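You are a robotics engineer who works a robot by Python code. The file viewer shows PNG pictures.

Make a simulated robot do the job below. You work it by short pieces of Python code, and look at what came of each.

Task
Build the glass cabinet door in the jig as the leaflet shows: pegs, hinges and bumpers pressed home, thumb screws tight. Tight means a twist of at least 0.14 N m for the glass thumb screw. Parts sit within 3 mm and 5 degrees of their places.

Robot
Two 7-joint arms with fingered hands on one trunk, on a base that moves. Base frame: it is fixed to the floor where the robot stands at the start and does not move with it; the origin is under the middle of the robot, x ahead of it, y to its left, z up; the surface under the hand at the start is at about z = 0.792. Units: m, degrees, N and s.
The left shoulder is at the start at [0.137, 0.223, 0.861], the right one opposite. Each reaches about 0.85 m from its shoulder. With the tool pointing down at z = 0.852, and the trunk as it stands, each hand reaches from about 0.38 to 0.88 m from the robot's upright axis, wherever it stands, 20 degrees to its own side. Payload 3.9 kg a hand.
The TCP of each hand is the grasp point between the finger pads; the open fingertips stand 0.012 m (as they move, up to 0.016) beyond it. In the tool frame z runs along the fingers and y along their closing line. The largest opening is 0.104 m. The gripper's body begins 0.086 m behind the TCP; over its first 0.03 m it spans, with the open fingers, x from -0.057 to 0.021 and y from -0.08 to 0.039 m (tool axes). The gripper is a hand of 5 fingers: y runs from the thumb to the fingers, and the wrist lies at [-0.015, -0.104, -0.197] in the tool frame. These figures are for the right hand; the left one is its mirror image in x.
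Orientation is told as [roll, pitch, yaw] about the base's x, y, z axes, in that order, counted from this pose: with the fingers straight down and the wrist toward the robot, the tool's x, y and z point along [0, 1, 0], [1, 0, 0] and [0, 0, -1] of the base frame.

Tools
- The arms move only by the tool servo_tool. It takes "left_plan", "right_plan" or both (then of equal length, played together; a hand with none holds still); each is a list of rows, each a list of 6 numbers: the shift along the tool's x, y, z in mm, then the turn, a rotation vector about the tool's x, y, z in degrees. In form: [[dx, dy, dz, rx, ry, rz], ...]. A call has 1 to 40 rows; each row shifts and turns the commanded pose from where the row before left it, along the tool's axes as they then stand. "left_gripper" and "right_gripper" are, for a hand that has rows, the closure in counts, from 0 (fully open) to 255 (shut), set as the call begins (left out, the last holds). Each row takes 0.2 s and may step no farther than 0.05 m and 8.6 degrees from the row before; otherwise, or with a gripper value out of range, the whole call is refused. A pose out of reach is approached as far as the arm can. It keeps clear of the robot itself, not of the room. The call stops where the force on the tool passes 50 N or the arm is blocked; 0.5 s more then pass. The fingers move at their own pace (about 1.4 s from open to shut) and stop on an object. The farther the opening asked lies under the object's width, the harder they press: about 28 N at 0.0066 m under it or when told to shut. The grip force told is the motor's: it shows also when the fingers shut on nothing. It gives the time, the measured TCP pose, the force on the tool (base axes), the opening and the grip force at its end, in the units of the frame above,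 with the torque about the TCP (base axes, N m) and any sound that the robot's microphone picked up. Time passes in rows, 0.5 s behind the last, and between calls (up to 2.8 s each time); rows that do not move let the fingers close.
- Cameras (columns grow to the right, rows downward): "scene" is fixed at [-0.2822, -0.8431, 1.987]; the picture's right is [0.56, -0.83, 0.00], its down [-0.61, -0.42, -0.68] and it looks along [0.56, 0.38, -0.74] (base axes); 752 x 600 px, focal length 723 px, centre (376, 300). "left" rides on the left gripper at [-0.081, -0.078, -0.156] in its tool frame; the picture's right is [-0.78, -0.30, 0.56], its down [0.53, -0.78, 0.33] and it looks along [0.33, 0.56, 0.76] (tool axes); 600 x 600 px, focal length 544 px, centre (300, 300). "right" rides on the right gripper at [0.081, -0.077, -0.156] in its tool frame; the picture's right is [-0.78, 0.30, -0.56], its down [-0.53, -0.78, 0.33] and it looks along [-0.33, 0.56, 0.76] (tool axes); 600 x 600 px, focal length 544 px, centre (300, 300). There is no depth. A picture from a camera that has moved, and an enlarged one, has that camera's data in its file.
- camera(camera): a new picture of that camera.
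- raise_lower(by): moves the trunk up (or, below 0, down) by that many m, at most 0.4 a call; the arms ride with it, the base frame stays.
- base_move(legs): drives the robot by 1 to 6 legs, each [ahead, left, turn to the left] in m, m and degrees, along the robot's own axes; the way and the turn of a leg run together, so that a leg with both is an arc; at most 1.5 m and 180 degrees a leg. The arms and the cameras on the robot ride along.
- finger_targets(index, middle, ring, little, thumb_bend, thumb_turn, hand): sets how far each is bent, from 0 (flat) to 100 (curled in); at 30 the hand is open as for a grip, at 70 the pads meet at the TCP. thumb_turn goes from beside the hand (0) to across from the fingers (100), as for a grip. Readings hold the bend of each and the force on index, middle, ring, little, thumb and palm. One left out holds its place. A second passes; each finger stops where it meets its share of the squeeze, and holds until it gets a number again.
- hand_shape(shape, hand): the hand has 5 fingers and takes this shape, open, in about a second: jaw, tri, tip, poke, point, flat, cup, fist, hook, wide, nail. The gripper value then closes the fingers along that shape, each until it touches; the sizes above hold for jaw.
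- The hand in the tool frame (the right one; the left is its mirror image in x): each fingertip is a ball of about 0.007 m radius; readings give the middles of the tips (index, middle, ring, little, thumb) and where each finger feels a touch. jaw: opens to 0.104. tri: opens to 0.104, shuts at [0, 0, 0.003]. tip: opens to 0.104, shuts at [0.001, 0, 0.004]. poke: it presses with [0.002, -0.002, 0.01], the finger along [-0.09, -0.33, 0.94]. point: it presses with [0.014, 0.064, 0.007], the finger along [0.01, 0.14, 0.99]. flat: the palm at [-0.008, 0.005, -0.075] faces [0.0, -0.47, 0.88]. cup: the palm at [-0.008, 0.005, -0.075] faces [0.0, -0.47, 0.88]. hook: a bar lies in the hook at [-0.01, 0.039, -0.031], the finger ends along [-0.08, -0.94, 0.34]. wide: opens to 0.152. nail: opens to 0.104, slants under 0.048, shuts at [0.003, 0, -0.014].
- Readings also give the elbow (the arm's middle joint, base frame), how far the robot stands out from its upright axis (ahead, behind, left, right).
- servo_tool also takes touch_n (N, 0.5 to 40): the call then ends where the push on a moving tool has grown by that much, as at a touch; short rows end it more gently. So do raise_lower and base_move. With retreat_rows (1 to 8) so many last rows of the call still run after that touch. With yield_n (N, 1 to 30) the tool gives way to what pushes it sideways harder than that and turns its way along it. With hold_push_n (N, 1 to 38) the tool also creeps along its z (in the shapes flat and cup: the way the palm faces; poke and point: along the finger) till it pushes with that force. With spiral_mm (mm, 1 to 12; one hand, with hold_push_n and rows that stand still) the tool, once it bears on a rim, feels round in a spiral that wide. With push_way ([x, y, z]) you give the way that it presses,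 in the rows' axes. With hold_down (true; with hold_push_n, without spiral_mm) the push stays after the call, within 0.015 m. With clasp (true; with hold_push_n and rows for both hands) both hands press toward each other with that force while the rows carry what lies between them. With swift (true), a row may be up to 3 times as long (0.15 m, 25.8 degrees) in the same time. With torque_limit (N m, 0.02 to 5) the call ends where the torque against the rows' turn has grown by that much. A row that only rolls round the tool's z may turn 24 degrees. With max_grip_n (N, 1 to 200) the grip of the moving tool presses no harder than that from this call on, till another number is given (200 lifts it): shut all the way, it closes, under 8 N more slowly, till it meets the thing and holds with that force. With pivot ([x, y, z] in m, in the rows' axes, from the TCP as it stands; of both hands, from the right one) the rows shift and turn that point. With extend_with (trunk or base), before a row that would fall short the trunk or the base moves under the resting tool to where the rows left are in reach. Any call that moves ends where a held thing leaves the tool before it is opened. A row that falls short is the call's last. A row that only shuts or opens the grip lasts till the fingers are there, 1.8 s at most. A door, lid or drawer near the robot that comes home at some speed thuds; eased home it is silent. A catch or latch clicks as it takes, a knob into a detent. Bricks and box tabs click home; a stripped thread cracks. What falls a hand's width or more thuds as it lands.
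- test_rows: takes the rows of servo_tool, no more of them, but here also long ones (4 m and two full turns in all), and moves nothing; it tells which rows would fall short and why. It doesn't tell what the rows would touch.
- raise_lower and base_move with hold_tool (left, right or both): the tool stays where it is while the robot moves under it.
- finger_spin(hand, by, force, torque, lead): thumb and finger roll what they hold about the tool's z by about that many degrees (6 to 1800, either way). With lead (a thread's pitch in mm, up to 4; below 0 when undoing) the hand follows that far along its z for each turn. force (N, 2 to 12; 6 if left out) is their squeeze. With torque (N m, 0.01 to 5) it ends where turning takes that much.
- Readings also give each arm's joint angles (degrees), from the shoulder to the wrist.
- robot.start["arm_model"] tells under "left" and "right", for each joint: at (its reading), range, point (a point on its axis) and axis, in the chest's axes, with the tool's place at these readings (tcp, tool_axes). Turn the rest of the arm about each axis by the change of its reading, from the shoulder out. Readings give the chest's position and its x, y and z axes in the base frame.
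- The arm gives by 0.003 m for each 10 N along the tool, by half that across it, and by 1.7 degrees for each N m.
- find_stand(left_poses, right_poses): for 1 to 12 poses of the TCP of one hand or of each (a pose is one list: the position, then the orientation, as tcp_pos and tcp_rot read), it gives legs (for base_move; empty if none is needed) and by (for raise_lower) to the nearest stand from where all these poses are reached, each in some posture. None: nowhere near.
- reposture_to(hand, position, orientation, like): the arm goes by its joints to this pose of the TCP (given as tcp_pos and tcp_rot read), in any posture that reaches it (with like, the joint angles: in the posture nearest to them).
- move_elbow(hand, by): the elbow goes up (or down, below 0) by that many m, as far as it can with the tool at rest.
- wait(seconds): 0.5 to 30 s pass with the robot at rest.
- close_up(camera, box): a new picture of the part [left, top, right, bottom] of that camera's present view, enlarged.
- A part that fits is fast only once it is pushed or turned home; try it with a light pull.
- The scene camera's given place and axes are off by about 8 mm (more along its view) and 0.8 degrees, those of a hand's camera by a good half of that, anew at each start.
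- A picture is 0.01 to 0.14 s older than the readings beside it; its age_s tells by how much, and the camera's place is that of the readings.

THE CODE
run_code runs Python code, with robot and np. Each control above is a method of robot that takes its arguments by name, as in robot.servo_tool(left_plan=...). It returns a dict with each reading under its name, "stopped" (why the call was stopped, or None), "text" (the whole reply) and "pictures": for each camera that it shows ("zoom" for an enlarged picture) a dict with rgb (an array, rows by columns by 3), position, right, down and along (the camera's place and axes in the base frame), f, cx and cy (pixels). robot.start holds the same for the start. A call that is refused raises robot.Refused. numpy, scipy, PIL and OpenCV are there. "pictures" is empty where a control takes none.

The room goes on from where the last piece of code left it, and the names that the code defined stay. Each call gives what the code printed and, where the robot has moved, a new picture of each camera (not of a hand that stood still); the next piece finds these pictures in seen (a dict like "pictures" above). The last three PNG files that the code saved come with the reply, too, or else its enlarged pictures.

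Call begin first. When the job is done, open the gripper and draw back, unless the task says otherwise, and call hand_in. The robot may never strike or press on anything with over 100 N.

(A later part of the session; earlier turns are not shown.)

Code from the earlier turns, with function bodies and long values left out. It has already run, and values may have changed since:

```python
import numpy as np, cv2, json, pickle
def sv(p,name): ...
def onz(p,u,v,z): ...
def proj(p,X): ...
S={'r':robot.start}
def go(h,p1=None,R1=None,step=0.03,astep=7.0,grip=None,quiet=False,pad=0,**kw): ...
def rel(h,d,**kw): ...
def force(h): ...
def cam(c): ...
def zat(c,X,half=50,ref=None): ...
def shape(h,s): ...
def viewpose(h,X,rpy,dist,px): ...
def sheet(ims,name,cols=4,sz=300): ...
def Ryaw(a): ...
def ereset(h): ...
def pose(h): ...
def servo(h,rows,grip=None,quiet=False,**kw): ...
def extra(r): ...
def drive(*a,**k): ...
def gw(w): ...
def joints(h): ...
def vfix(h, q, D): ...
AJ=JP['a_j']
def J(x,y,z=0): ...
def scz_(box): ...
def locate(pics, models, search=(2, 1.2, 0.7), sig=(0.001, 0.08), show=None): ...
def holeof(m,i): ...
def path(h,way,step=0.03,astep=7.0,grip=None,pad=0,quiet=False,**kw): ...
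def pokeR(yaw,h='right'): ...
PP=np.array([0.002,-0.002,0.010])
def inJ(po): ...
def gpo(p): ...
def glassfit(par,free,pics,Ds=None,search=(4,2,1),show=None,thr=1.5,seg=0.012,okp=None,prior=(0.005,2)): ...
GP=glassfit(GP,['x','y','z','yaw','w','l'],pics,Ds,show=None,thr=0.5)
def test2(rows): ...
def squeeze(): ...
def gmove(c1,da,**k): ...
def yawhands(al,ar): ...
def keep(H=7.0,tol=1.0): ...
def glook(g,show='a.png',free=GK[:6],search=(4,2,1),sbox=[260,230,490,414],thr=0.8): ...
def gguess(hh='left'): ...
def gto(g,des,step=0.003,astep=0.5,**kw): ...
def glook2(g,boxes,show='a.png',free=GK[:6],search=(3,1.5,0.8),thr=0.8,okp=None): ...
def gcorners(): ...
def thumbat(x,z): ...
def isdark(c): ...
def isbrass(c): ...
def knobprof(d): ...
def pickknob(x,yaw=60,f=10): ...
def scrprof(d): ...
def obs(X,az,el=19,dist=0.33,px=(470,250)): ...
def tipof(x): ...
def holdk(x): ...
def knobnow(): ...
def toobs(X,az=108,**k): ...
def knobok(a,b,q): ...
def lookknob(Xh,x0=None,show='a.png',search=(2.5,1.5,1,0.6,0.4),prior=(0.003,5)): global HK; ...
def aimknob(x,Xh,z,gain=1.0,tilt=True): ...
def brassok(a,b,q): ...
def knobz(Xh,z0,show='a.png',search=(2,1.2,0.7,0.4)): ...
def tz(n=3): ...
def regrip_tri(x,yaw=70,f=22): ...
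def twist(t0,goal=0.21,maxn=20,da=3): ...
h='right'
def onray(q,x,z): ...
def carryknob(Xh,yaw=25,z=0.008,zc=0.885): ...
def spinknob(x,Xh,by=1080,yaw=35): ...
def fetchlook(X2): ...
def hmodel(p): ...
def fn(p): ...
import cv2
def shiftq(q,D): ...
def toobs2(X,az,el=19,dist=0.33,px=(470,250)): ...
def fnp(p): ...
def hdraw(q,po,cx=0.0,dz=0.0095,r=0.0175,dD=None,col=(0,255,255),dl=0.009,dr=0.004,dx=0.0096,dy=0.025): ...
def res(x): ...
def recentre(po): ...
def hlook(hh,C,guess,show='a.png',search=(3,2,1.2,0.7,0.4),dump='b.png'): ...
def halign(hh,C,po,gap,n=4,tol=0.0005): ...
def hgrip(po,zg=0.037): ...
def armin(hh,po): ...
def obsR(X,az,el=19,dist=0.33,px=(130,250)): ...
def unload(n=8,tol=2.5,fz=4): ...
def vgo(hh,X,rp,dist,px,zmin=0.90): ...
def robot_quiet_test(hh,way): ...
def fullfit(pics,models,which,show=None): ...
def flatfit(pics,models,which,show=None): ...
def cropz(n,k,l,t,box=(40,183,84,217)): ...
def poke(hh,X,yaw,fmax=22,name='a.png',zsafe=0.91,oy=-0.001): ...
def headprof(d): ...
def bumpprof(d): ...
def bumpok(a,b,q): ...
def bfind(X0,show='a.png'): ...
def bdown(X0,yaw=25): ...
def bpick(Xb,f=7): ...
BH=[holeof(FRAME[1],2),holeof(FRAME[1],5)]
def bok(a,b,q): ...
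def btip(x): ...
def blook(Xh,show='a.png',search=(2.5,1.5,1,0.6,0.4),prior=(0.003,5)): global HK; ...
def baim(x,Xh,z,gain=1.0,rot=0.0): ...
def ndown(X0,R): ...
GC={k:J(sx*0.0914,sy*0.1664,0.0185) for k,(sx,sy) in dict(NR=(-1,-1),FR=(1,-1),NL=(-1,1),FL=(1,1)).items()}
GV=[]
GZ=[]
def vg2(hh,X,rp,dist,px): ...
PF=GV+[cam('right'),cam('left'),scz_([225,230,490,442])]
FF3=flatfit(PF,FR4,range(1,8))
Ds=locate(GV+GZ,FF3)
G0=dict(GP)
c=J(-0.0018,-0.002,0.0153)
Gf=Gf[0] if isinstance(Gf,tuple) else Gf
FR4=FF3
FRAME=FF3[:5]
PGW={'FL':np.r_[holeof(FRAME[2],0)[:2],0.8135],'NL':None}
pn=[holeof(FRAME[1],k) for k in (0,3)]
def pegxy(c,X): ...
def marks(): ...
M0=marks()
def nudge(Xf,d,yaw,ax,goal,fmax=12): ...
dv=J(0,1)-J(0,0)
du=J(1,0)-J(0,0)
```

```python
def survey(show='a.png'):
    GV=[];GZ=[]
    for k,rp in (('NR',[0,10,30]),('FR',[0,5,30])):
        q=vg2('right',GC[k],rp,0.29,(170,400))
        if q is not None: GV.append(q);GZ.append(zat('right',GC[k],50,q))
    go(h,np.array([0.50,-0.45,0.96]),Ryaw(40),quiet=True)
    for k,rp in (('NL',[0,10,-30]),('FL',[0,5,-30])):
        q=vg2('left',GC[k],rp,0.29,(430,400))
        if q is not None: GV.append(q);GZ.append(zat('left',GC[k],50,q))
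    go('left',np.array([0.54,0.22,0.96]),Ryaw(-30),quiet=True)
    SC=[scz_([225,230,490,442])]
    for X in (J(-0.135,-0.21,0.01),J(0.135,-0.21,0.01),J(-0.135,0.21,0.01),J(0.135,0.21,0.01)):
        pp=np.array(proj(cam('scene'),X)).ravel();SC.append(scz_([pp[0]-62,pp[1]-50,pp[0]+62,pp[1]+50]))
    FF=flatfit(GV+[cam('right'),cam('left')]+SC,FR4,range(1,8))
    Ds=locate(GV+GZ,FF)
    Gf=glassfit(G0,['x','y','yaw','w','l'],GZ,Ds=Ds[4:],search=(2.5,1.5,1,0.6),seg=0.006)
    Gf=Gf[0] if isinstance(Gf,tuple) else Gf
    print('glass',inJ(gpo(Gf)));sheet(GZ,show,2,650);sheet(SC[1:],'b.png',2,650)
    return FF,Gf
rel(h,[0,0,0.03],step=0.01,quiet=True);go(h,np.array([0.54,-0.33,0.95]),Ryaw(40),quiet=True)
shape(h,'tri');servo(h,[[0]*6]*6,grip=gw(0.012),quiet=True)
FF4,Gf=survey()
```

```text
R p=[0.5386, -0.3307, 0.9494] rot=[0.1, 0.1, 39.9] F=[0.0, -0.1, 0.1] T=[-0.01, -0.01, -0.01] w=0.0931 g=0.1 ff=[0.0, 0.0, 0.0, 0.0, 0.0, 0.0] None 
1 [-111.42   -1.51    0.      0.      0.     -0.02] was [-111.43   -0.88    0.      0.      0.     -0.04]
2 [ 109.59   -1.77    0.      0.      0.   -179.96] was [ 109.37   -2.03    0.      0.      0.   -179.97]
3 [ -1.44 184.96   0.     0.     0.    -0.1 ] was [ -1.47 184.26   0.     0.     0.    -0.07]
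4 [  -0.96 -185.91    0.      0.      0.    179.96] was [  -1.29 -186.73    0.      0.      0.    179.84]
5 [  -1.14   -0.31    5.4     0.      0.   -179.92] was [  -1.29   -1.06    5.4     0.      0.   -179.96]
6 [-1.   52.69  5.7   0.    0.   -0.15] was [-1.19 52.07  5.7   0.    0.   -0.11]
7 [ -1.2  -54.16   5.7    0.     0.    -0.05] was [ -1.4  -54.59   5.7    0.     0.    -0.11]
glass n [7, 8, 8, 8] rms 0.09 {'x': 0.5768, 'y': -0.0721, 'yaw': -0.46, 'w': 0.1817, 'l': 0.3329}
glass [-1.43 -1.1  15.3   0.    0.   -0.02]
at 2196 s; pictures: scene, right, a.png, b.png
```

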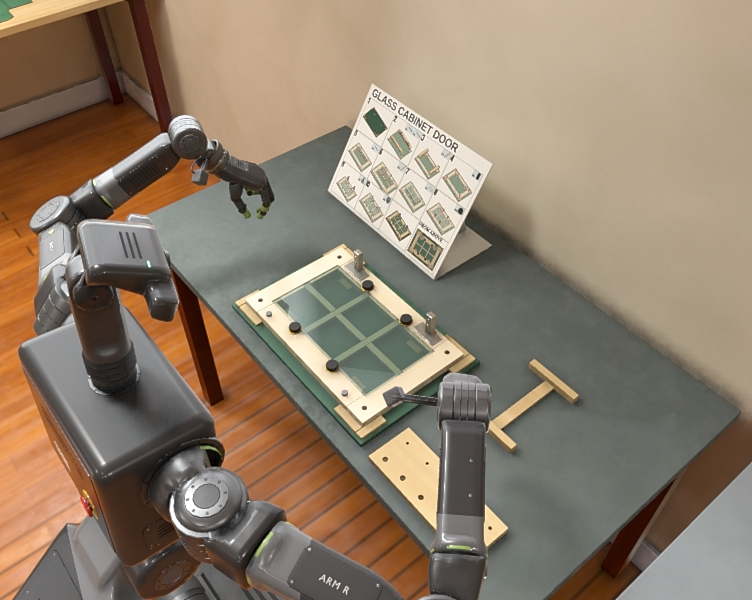

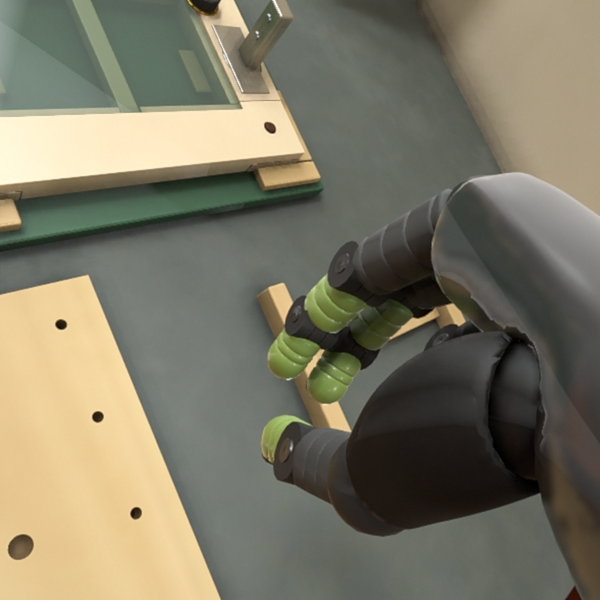

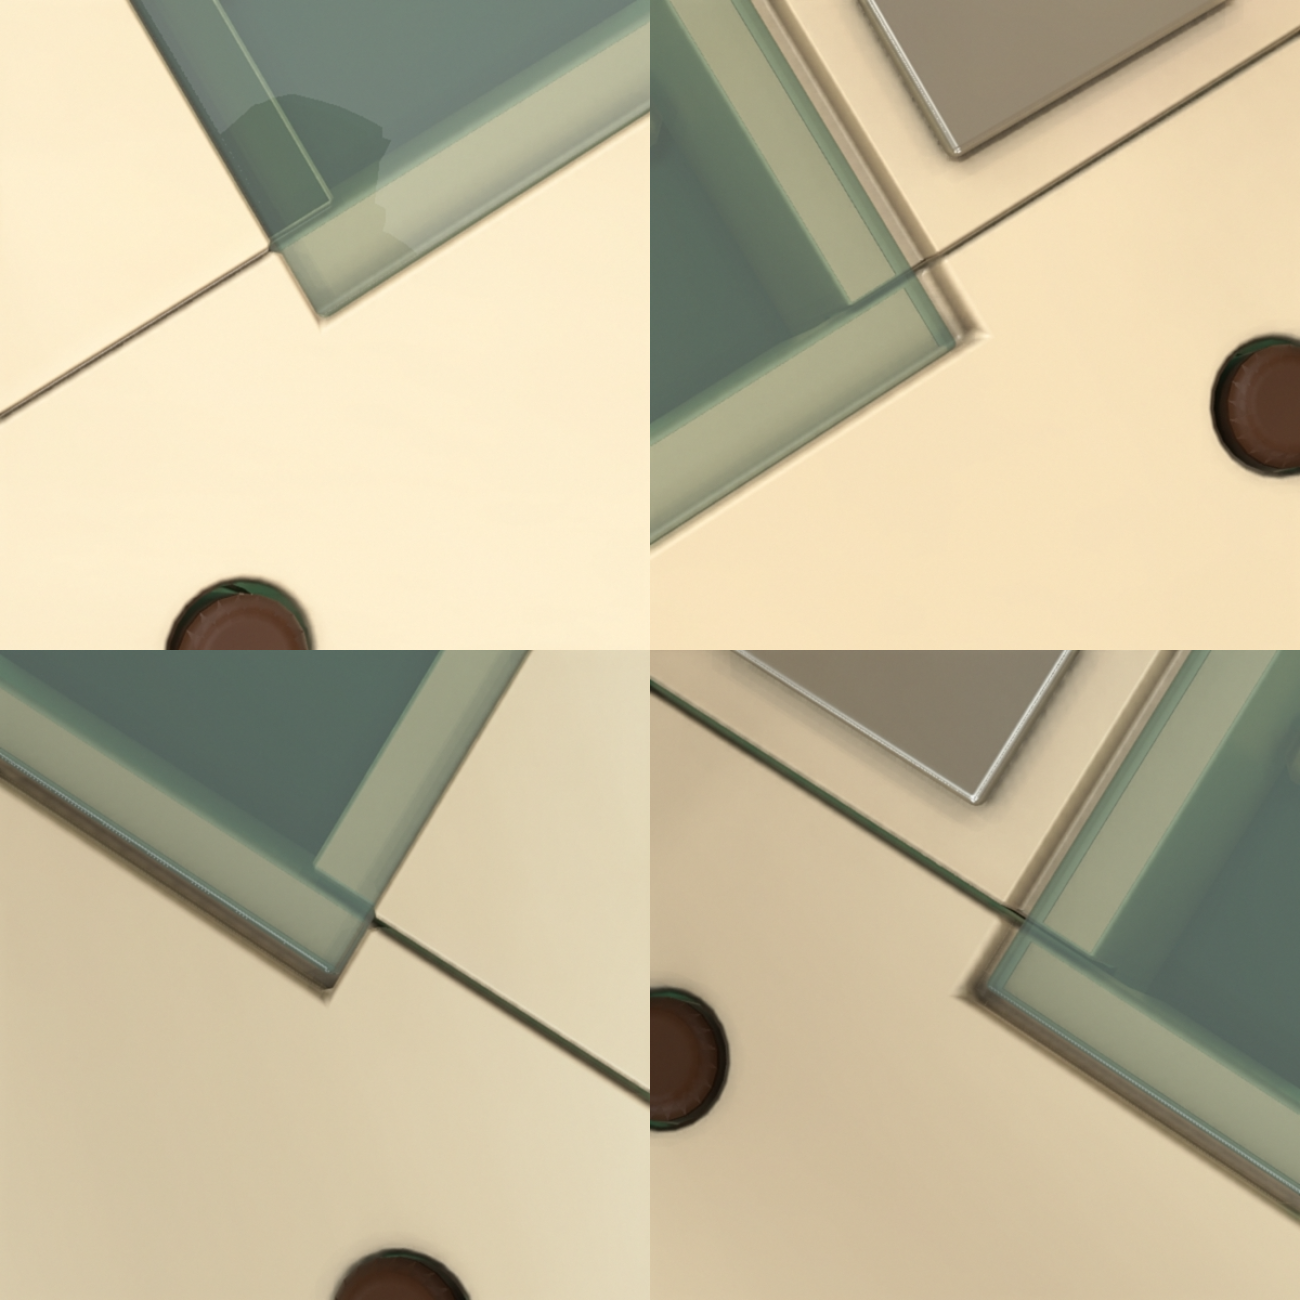

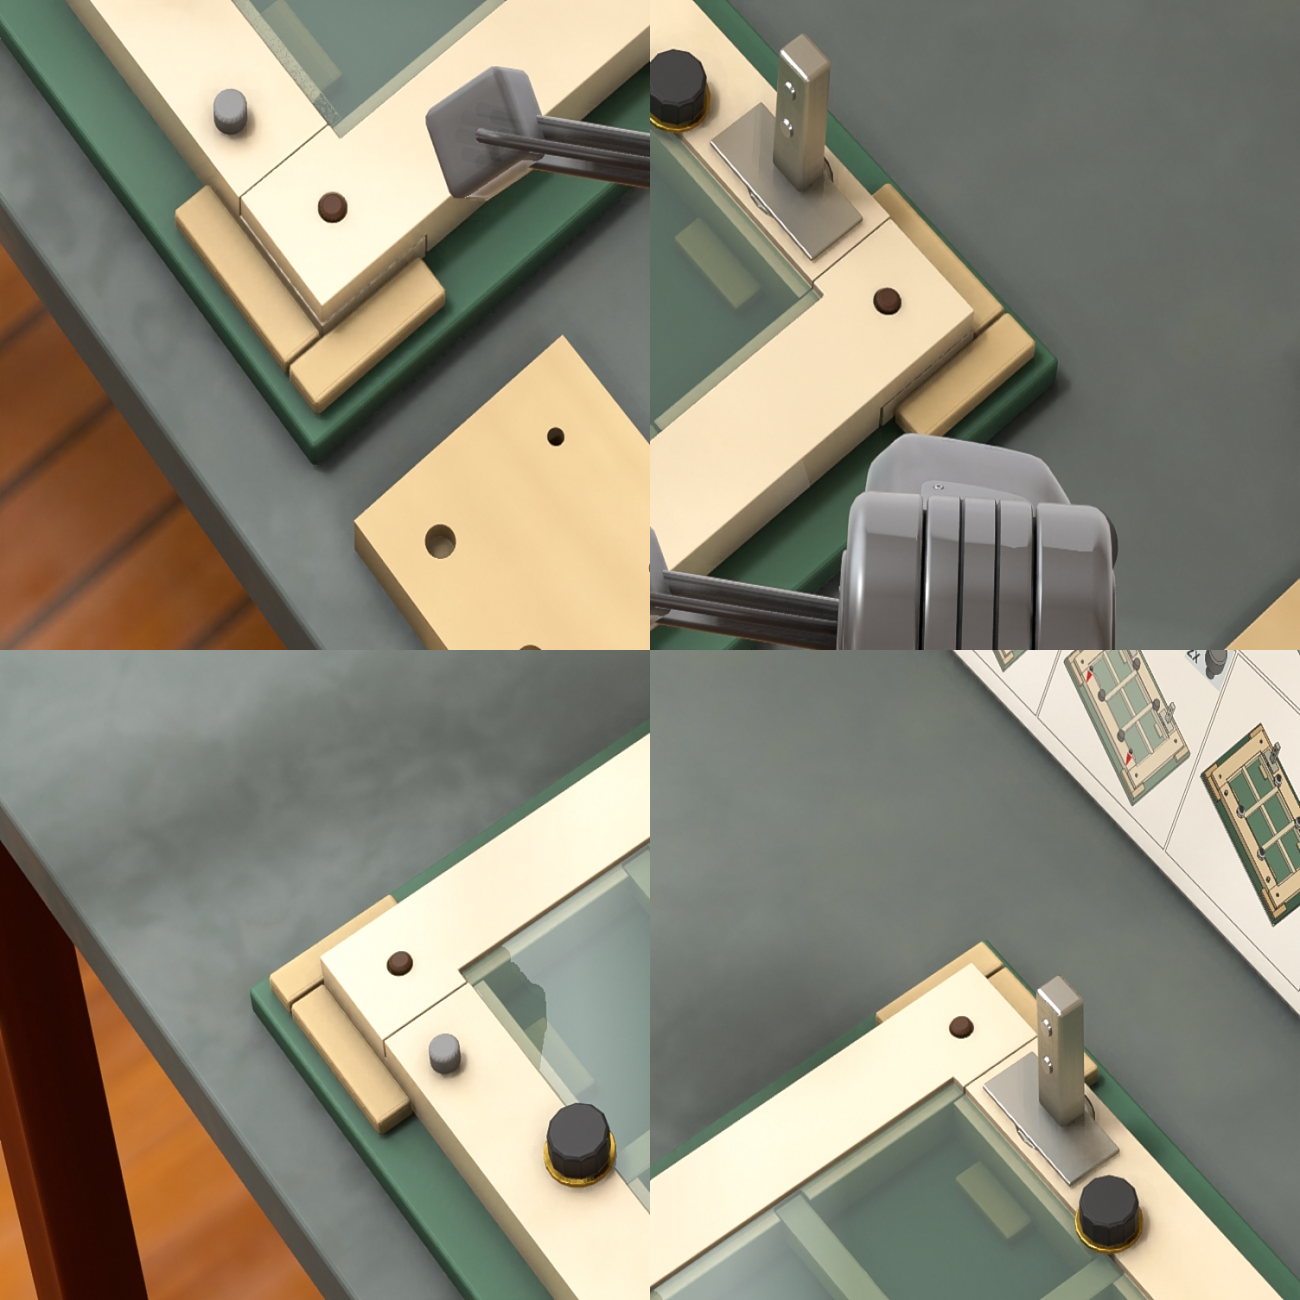

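```python
FR4=FF4;FRAME=FF4[:5]
XT=BH[1]+[0,0,0.006]
pp=np.array(proj(cam('scene'),XT)).ravel();BOX=[pp[0]-62,pp[1]-50,pp[0]+62,pp[1]+50]
Z0=scz_(BOX);c0=np.array(proj(Z0,XT)).ravel()[:2];ci=np.round(c0).astype(int)
def gry(z): return cv2.GaussianBlur(z['rgb'].astype(np.float32).mean(2),(0,0),1.2)
T0=gry(Z0)[ci[1]-36:ci[1]+36,ci[0]-36:ci[0]+36]
def shift():
    z=scz_(BOX);m=cv2.matchTemplate(gry(z)[ci[1]-56:ci[1]+56,ci[0]-56:ci[0]+56],T0,cv2.TM_CCOEFF_NORMED)
    j,i=np.unravel_index(m.argmax(),m.shape);j=np.clip(j,1,39);i=np.clip(i,1,39)
    sub=lambda a,b,c:0.5*(a-c)/(a-2*b+c)
    dx=i-20+sub(m[j,i-1],m[j,i],m[j,i+1]);dy=j-20+sub(m[j-1,i],m[j,i],m[j+1,i])
    return (onz(Z0,c0[0]+dx,c0[1]+dy,XT[2])-onz(Z0,c0[0],c0[1],XT[2]))[:2]*1e3,m.max()
print(shift())
def nudge(Xf,d,yaw,ax,goal,fmax=11):
    R=pokeR(yaw);d=np.array(d,float);X=np.r_[Xf[:2],0.7975]-d*0.014
    p,_=pose(h);way=[(np.r_[p[:2],max(p[2],0.92)],pose(h)[1]),(np.r_[X[:2],0.90]-R@PP,R),(np.r_[X[:2],0.835]-R@PP,R)]
    if not robot_quiet_test(h,way+[(X-R@PP,R),(X+0.02*d-R@PP,R)]): print('unreachable');return
    if S['right_shape']!='poke': shape(h,'poke')
    path(h,way,pad=1,quiet=True);joints(h)
    qr=cam(h);vfix(h,qr,locate([qr],FR4,search=(3,2,1.2,0.7))[0])
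    r=go(h,X-R@PP,R,step=0.004,touch_n=4,pad=1)
    if r['stopped']: rel(h,[0,0,0.05],step=0.01);return
    for i in range(24):
        r=rel(h,d*0.001,step=0.001,pad=1,quiet=True);F=force(h);f=-F@d
        if f>1.2 or i>5:
            s,qual=shift();print(i,np.round(F,1),np.round(s,2),round(qual,2),extra(r))
            if s[ax]>goal or f>fmax or r['stopped']: break
    rel(h,-d*0.012,step=0.003,quiet=True);rel(h,[0,0,0.10],step=0.012,quiet=True);ereset(h)
    print('end',shift())
nudge(J(-0.1363,0),du,15,0,1.1)
sv(scz_([225,230,490,442]),'a.png')
```

```text
(array([-0.00029744, -0.00163406]), np.float32(0.99998575))
R p=[0.4991, -0.4492, 0.9595] rot=[-0.1, 0.0, 39.9] F=[-0.4, -0.5, 0.6] T=[0.07, -0.01, -0.01] w=0.0000 g=0.1 ff=[0.1, 0.0, 0.0, 0.0, 0.0, 0.1] None 
right [81.4, 4.2, -100.5, 120.9, 15.7, -95.8, 103.1] elbow [ 0.401 -0.426  1.013]
R p=[0.4271, -0.0732, 0.8072] rot=[5.4, -19.2, 14.0] F=[0.6, 0.4, -1.1] T=[0.02, -0.01, -0.02] w=0.0000 g=0.2 ff=[0.0, 0.0, 0.0, 0.1, 0.0, 0.1]  
6 [ 0.4 -0.6 -1.2] [-0.  0.] 1.0 
7 [-0.4 -0.4 -0.2] [-0.  0.] 1.0 
8 [-1.6  0.9 -0.3] [-0.01 -0.01] 1.0 
9 [-3.  -0.8  0.1] [-0.   -0.01] 1.0 
10 [-4.5 -0.2 -1.1] [ 0.41 -0.05] 1.0 
11 [-5.7  0.   1.1] [ 0.54 -0.05] 1.0 
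12 [-6.9 -2.7  0.6] [ 0.55 -0.05] 1.0 
13 [-9.4 -1.4  0.1] [ 0.57 -0.05] 1.0 
14 [-9.5 -1.4  1.7] [ 0.59 -0.05] 1.0 
15 [-12.1   0.3   0.3] [ 1.09 -0.03] 1.0 
end (array([2.87602037, 8.36623775]), np.float32(0.30845147))
at 2219 s; pictures: scene, right, a.png
```

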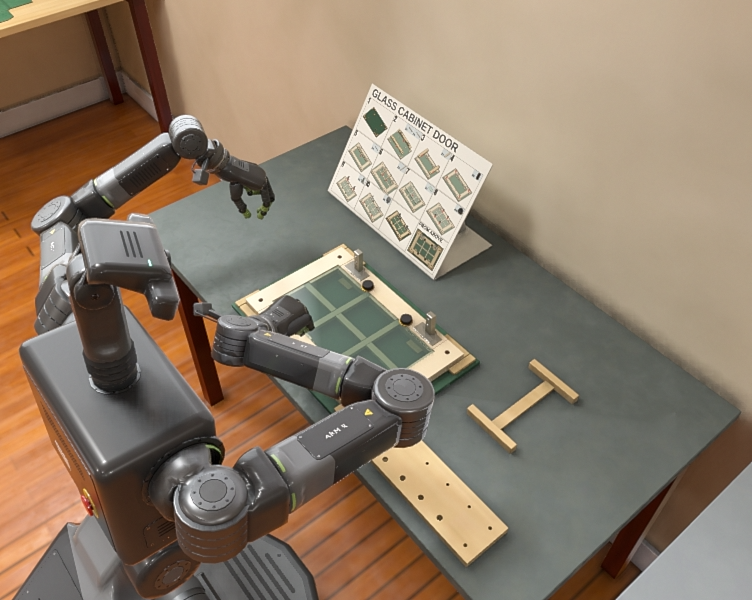

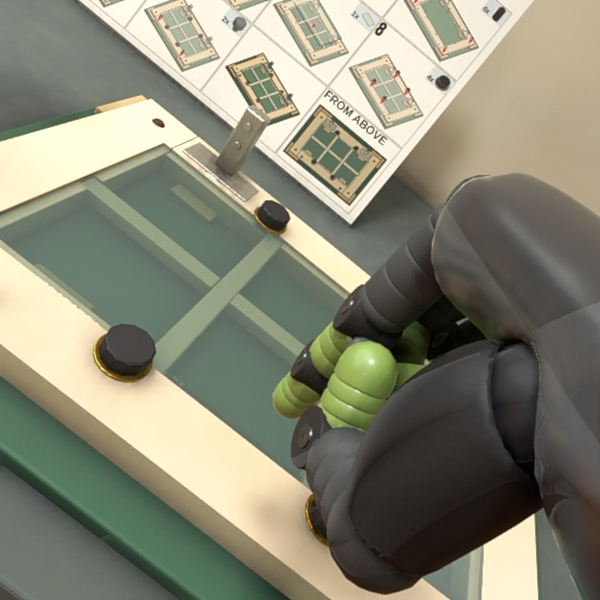

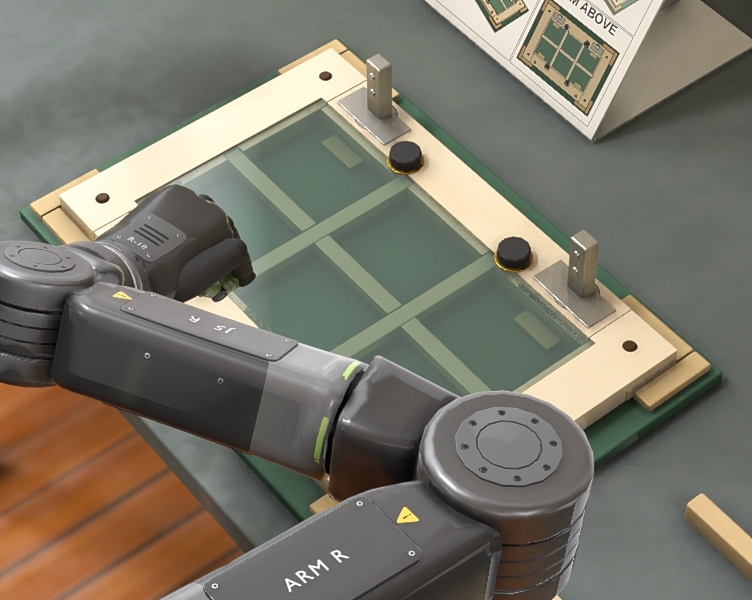

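```python
rel(h,[0,0,0.03],step=0.01,quiet=True);go(h,np.array([0.52,-0.30,0.95]),Ryaw(40),quiet=True)
shape(h,'tri');servo(h,[[0]*6]*6,grip=gw(0.012),quiet=True)
print(shift())
FF5,Gf=survey()
```

```text
R p=[0.5203, -0.3, 0.9494] rot=[-0.2, -0.1, 40.1] F=[-0.5, 0.2, -0.4] T=[-0.02, 0.01, 0.05] w=0.0943 g=0.2 ff=[0.0, 0.0, 0.0, 0.0, 0.0, 0.1] None 
(array([ 1.10262283, -0.0412367 ]), np.float32(0.99682575))
1 [-110.26   -0.72    0.      0.      0.     -0.05] was [-111.42   -1.51    0.      0.      0.     -0.02]
2 [109.82  -1.13   0.     0.     0.   179.92] was [ 109.59   -1.77    0.      0.      0.   -179.96]
3 [ -0.28 185.13   0.     0.     0.    -0.05] was [ -1.44 184.96   0.     0.     0.    -0.1 ]
4 [  -0.61 -185.22    0.      0.      0.    179.92] was [  -0.96 -185.91    0.      0.      0.    179.96]
5 [ -0.42  -0.06   5.4    0.     0.   179.96] was [  -1.14   -0.31    5.4     0.      0.   -179.92]
6 [-0.21 53.02  5.7   0.    0.   -0.14] was [-1.   52.69  5.7   0.    0.   -0.15]
7 [ -0.47 -53.57   5.7    0.     0.    -0.01] was [ -1.2  -54.16   5.7    0.     0.    -0.05]
glass n [8, 8, 8, 8] rms 0.13 {'x': 0.5777, 'y': -0.0716, 'yaw': -0.51, 'w': 0.1815, 'l': 0.3324}
glass [-0.58 -0.58 15.3   0.    0.   -0.06]
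at 2238 s; pictures: scene, right, left, a.png, b.png
```

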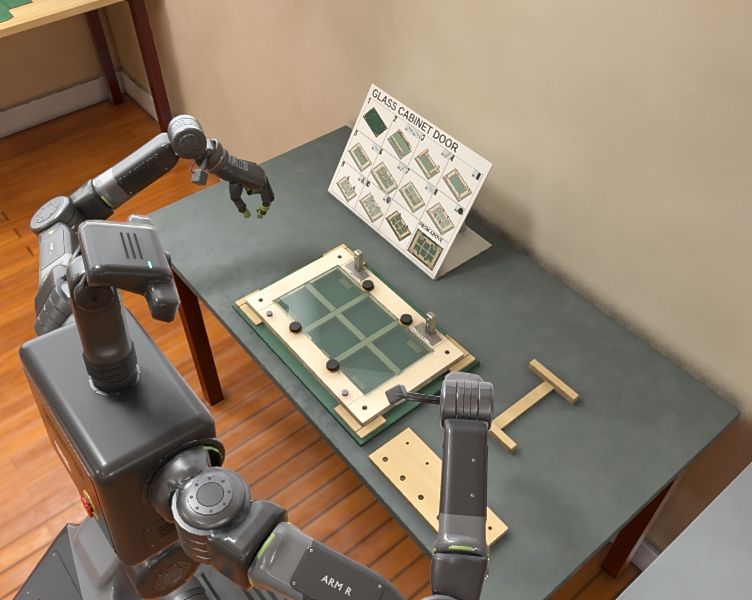

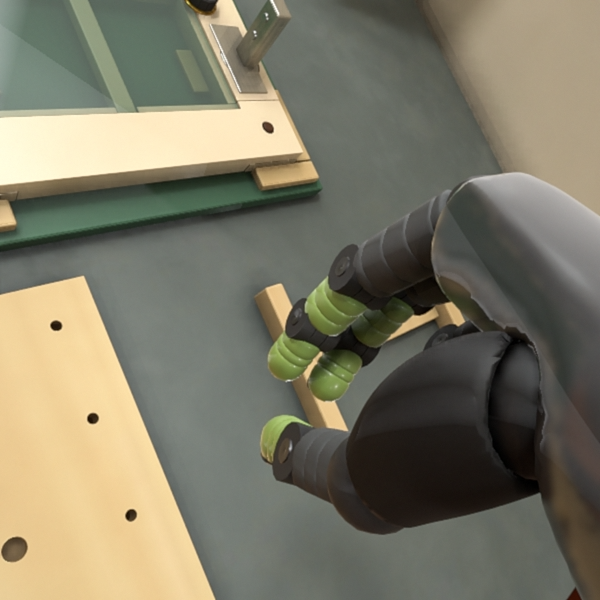

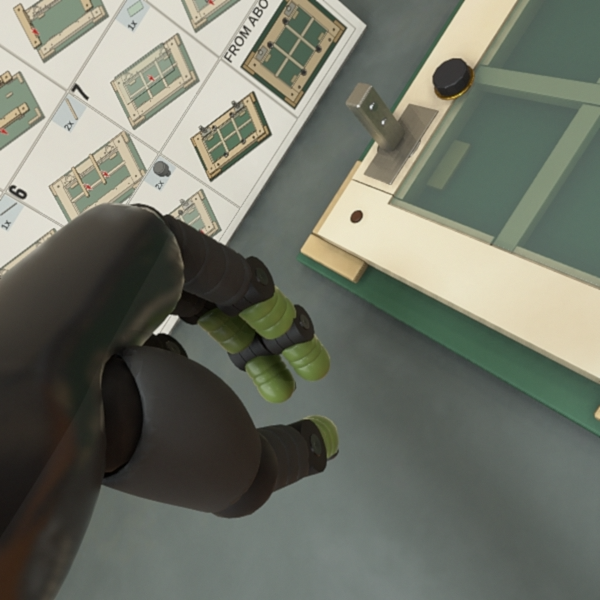

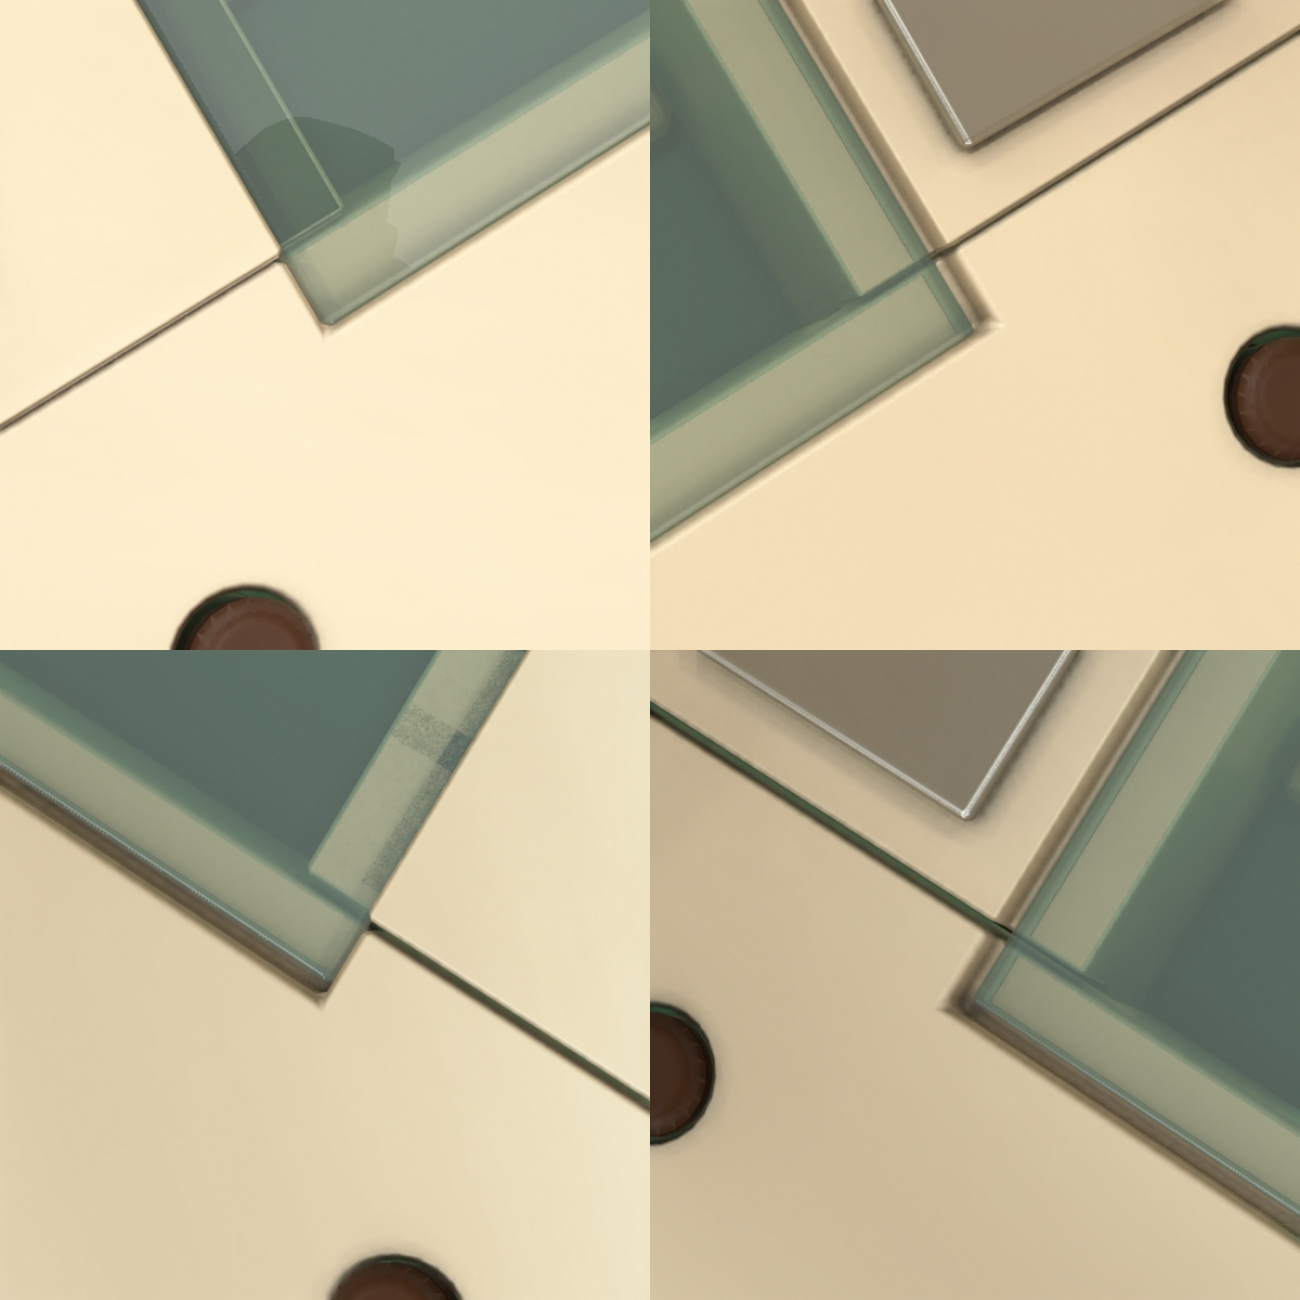

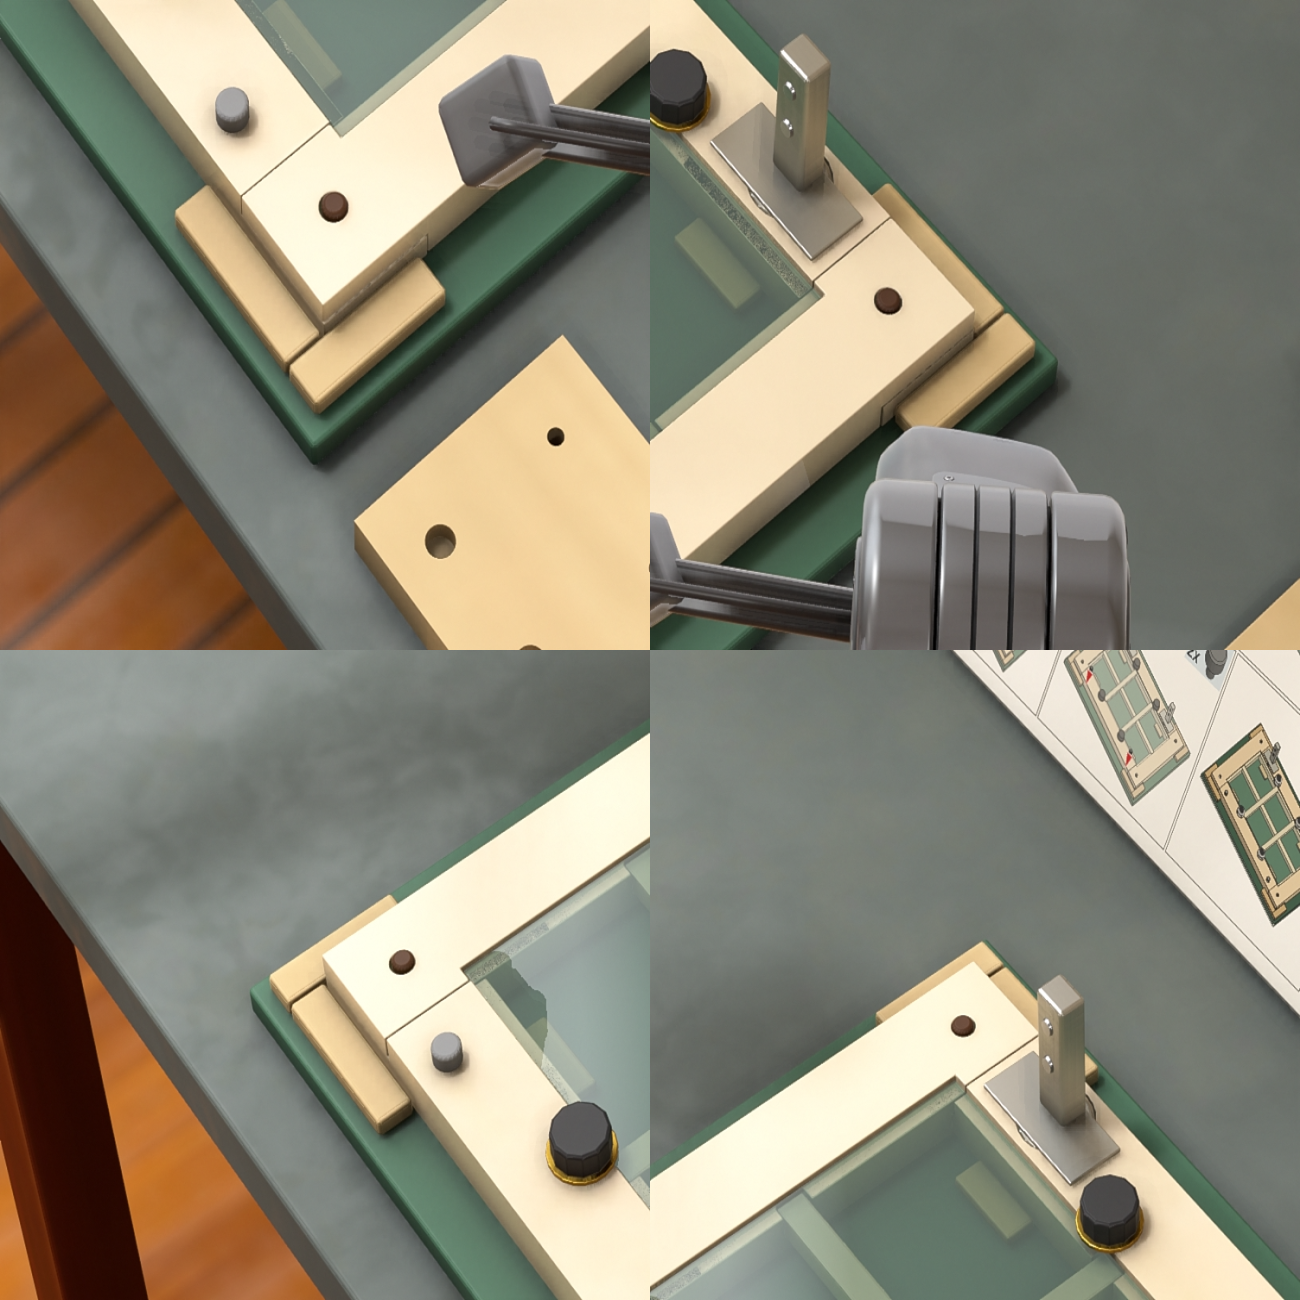

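```python
r=servo('right',[[0]*6]*7,grip=0)
r=servo('left',[[0]*6]*7,grip=0)
print(r['text'] if isinstance(r,dict) else r)
```

```text
R p=[0.501, -0.4486, 0.96] rot=[-0.0, 0.0, 40.0] F=[0.1, 0.7, 1.5] T=[-0.04, 0.02, -0.03] w=0.0975 g=0.0 ff=[0.0, 0.0, 0.0, 0.0, 0.0, 0.0]  
L p=[0.5402, 0.2178, 0.9606] rot=[0.0, -0.2, -30.1] F=[0.0, 0.6, 0.1] T=[0.03, 0.02, -0.02] w=0.1036 g=0.1 ff=[0.0, 0.1, 0.0, 0.0, 0.0, 0.0]  
time: 2247.3
left_tcp_pos: [0.5793, 0.0601, 0.9606]
left_tcp_rot: [0.0, -0.2, -46.1]
left_force: [0.2, 0.6, 0.1]
left_mean force: [0.17, 0.06, 0.03]
left_torque: [0.03, 0.01, -0.02]
left_width: 0.1036
left_grip_force: 0.1
left_shape: tri
left_bend: [30.0, 30.0, 95.0, 96.0, 30.0, 97.0]
left_finger forces: [0.0, 0.1, 0.0, 0.0, 0.0, 0.0]
left_fingertips: [[-0.0089, 0.0584, 0.0035], [0.0093, 0.0594, 0.0045], [0.0255, -0.0064, -0.0549], [0.0367, -0.0077, -0.061], [-0.0004, -0.0601, 0.002]]
left_joint angles: [51.2, 71.6, -22.8, 96.8, 87.7, -78.5, -13.5]
left_elbow: [0.2685, 0.2738, 1.0344]
right_tcp_pos: [0.358, -0.5699, 0.9605]
right_tcp_rot: [-0.1, 0.1, 24.0]
right_force: [0.7, 0.7, 0.5]
right_mean force: [0.05, 0.06, -0.03]
right_torque: [-0.01, 0.03, 0.01]
right_width: 0.0975
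right_grip_force: 0.1
right_shape: tri
right_bend: [32.0, 30.0, 95.0, 96.0, 34.0, 97.0]
right_finger forces: [0.1, 0.0, 0.1, 0.0, 0.0, 0.0]
right_fingertips: [[0.0075, 0.0549, 0.0049], [-0.0089, 0.0598, 0.0039], [-0.025, -0.0068, -0.0561], [-0.036, -0.0074, -0.0625], [-0.0002, -0.0598, 0.001]]
right_joint angles: [92.0, 71.4, -74.1, 116.2, 91.3, -64.6, 4.9]
right_elbow: [-0.0025, -0.7502, 1.0974]
left joints allow a turn about the tool's z of: [140.0, -190.0]
trunk travel left (down, up): [-0.22, 0.171]
robot x, y, heading: [-0.0064, -0.1962, -16.7]
stands out: [0.564, 0.407, 0.6, 0.598]
chest position: [-0.0064, -0.197, 1.1038]
chest axes: [[0.9531, -0.2835, -0.1065], [0.285, 0.9585, -0.0004], [0.1022, -0.03, 0.9943]]
at 2248 s; pictures: scene, right, left
```

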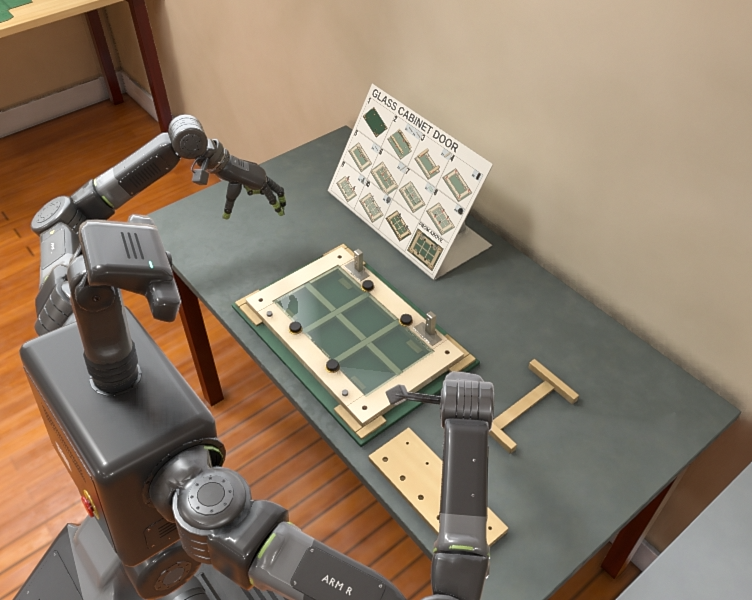

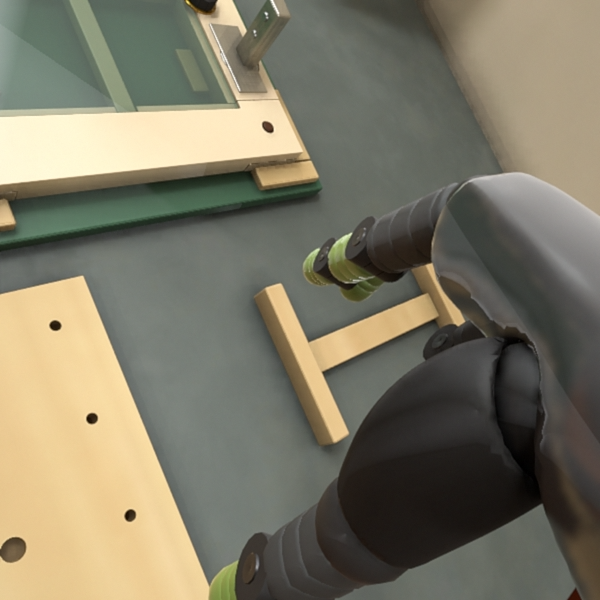

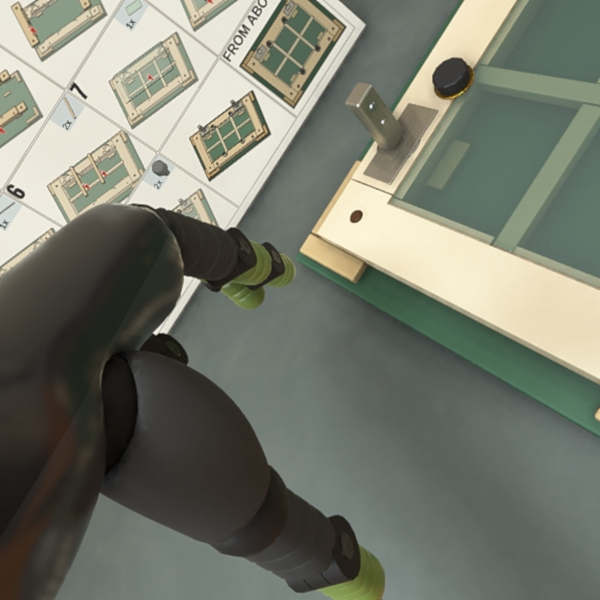

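```python
r=drive(-0.08,-0.19,0)
from PIL import Image
a=robot.close_up(camera='scene',box=[225,220,490,450])['pictures']['zoom']['rgb']
b=robot.close_up(camera='scene',box=[370,190,470,290])['pictures']['zoom']['rgb']
Image.fromarray(np.asarray(a).astype('uint8')).save('final_door.png')
Image.fromarray(np.asarray(b).astype('uint8')).save('final_leaf.png')
```

```text
base [-0.0774 -0.1933 -0.1   ] None
at 2252 s; pictures: scene, right, left, final_door.png, final_leaf.png
```

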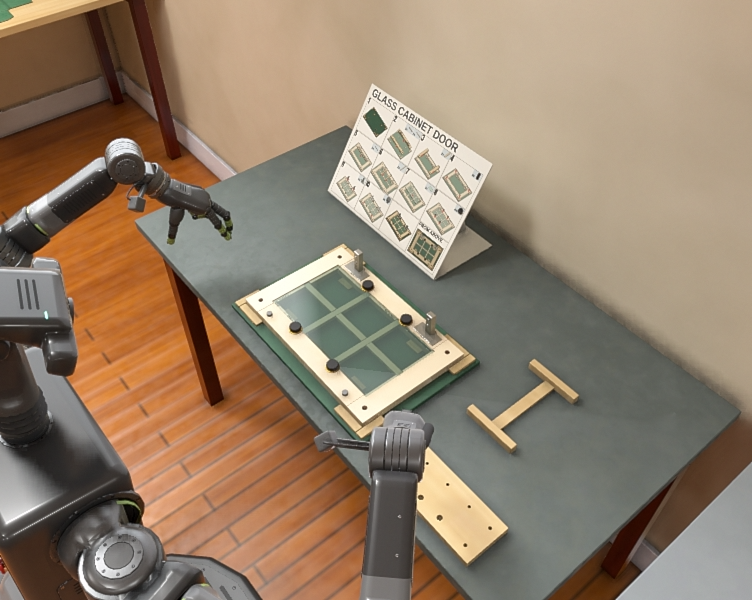

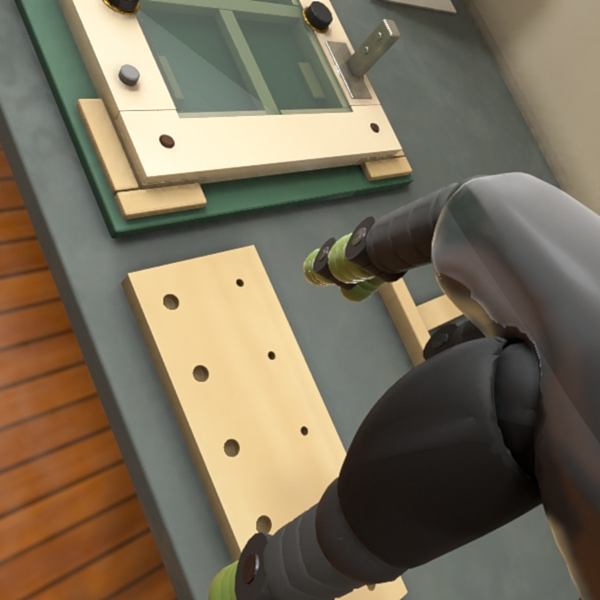

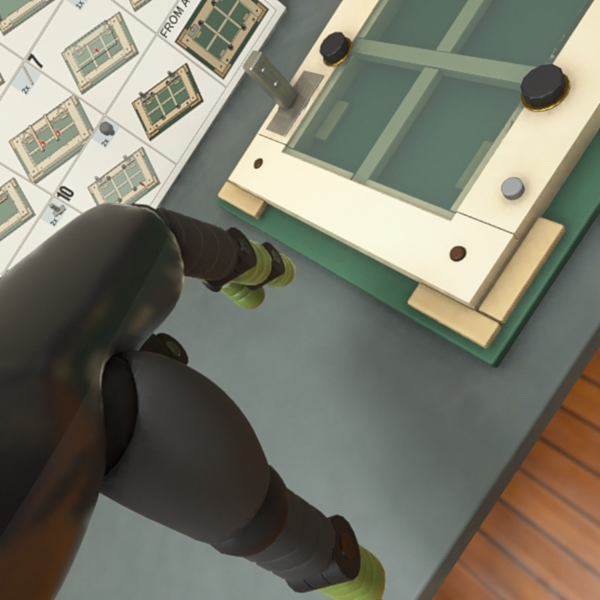

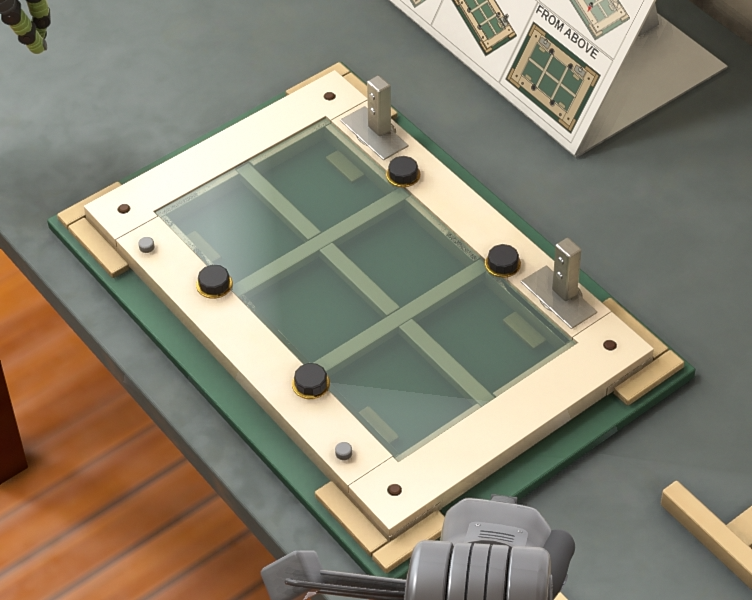

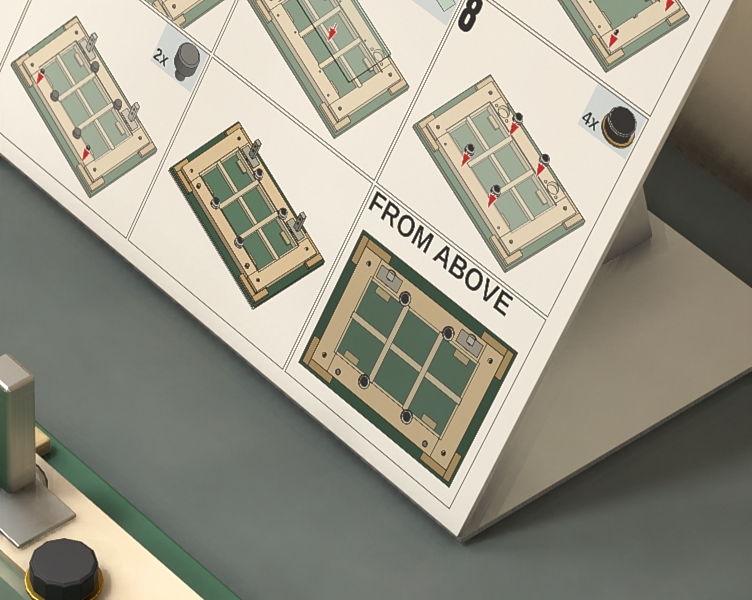

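Request:
hand_in()

```text
Handed in.
```

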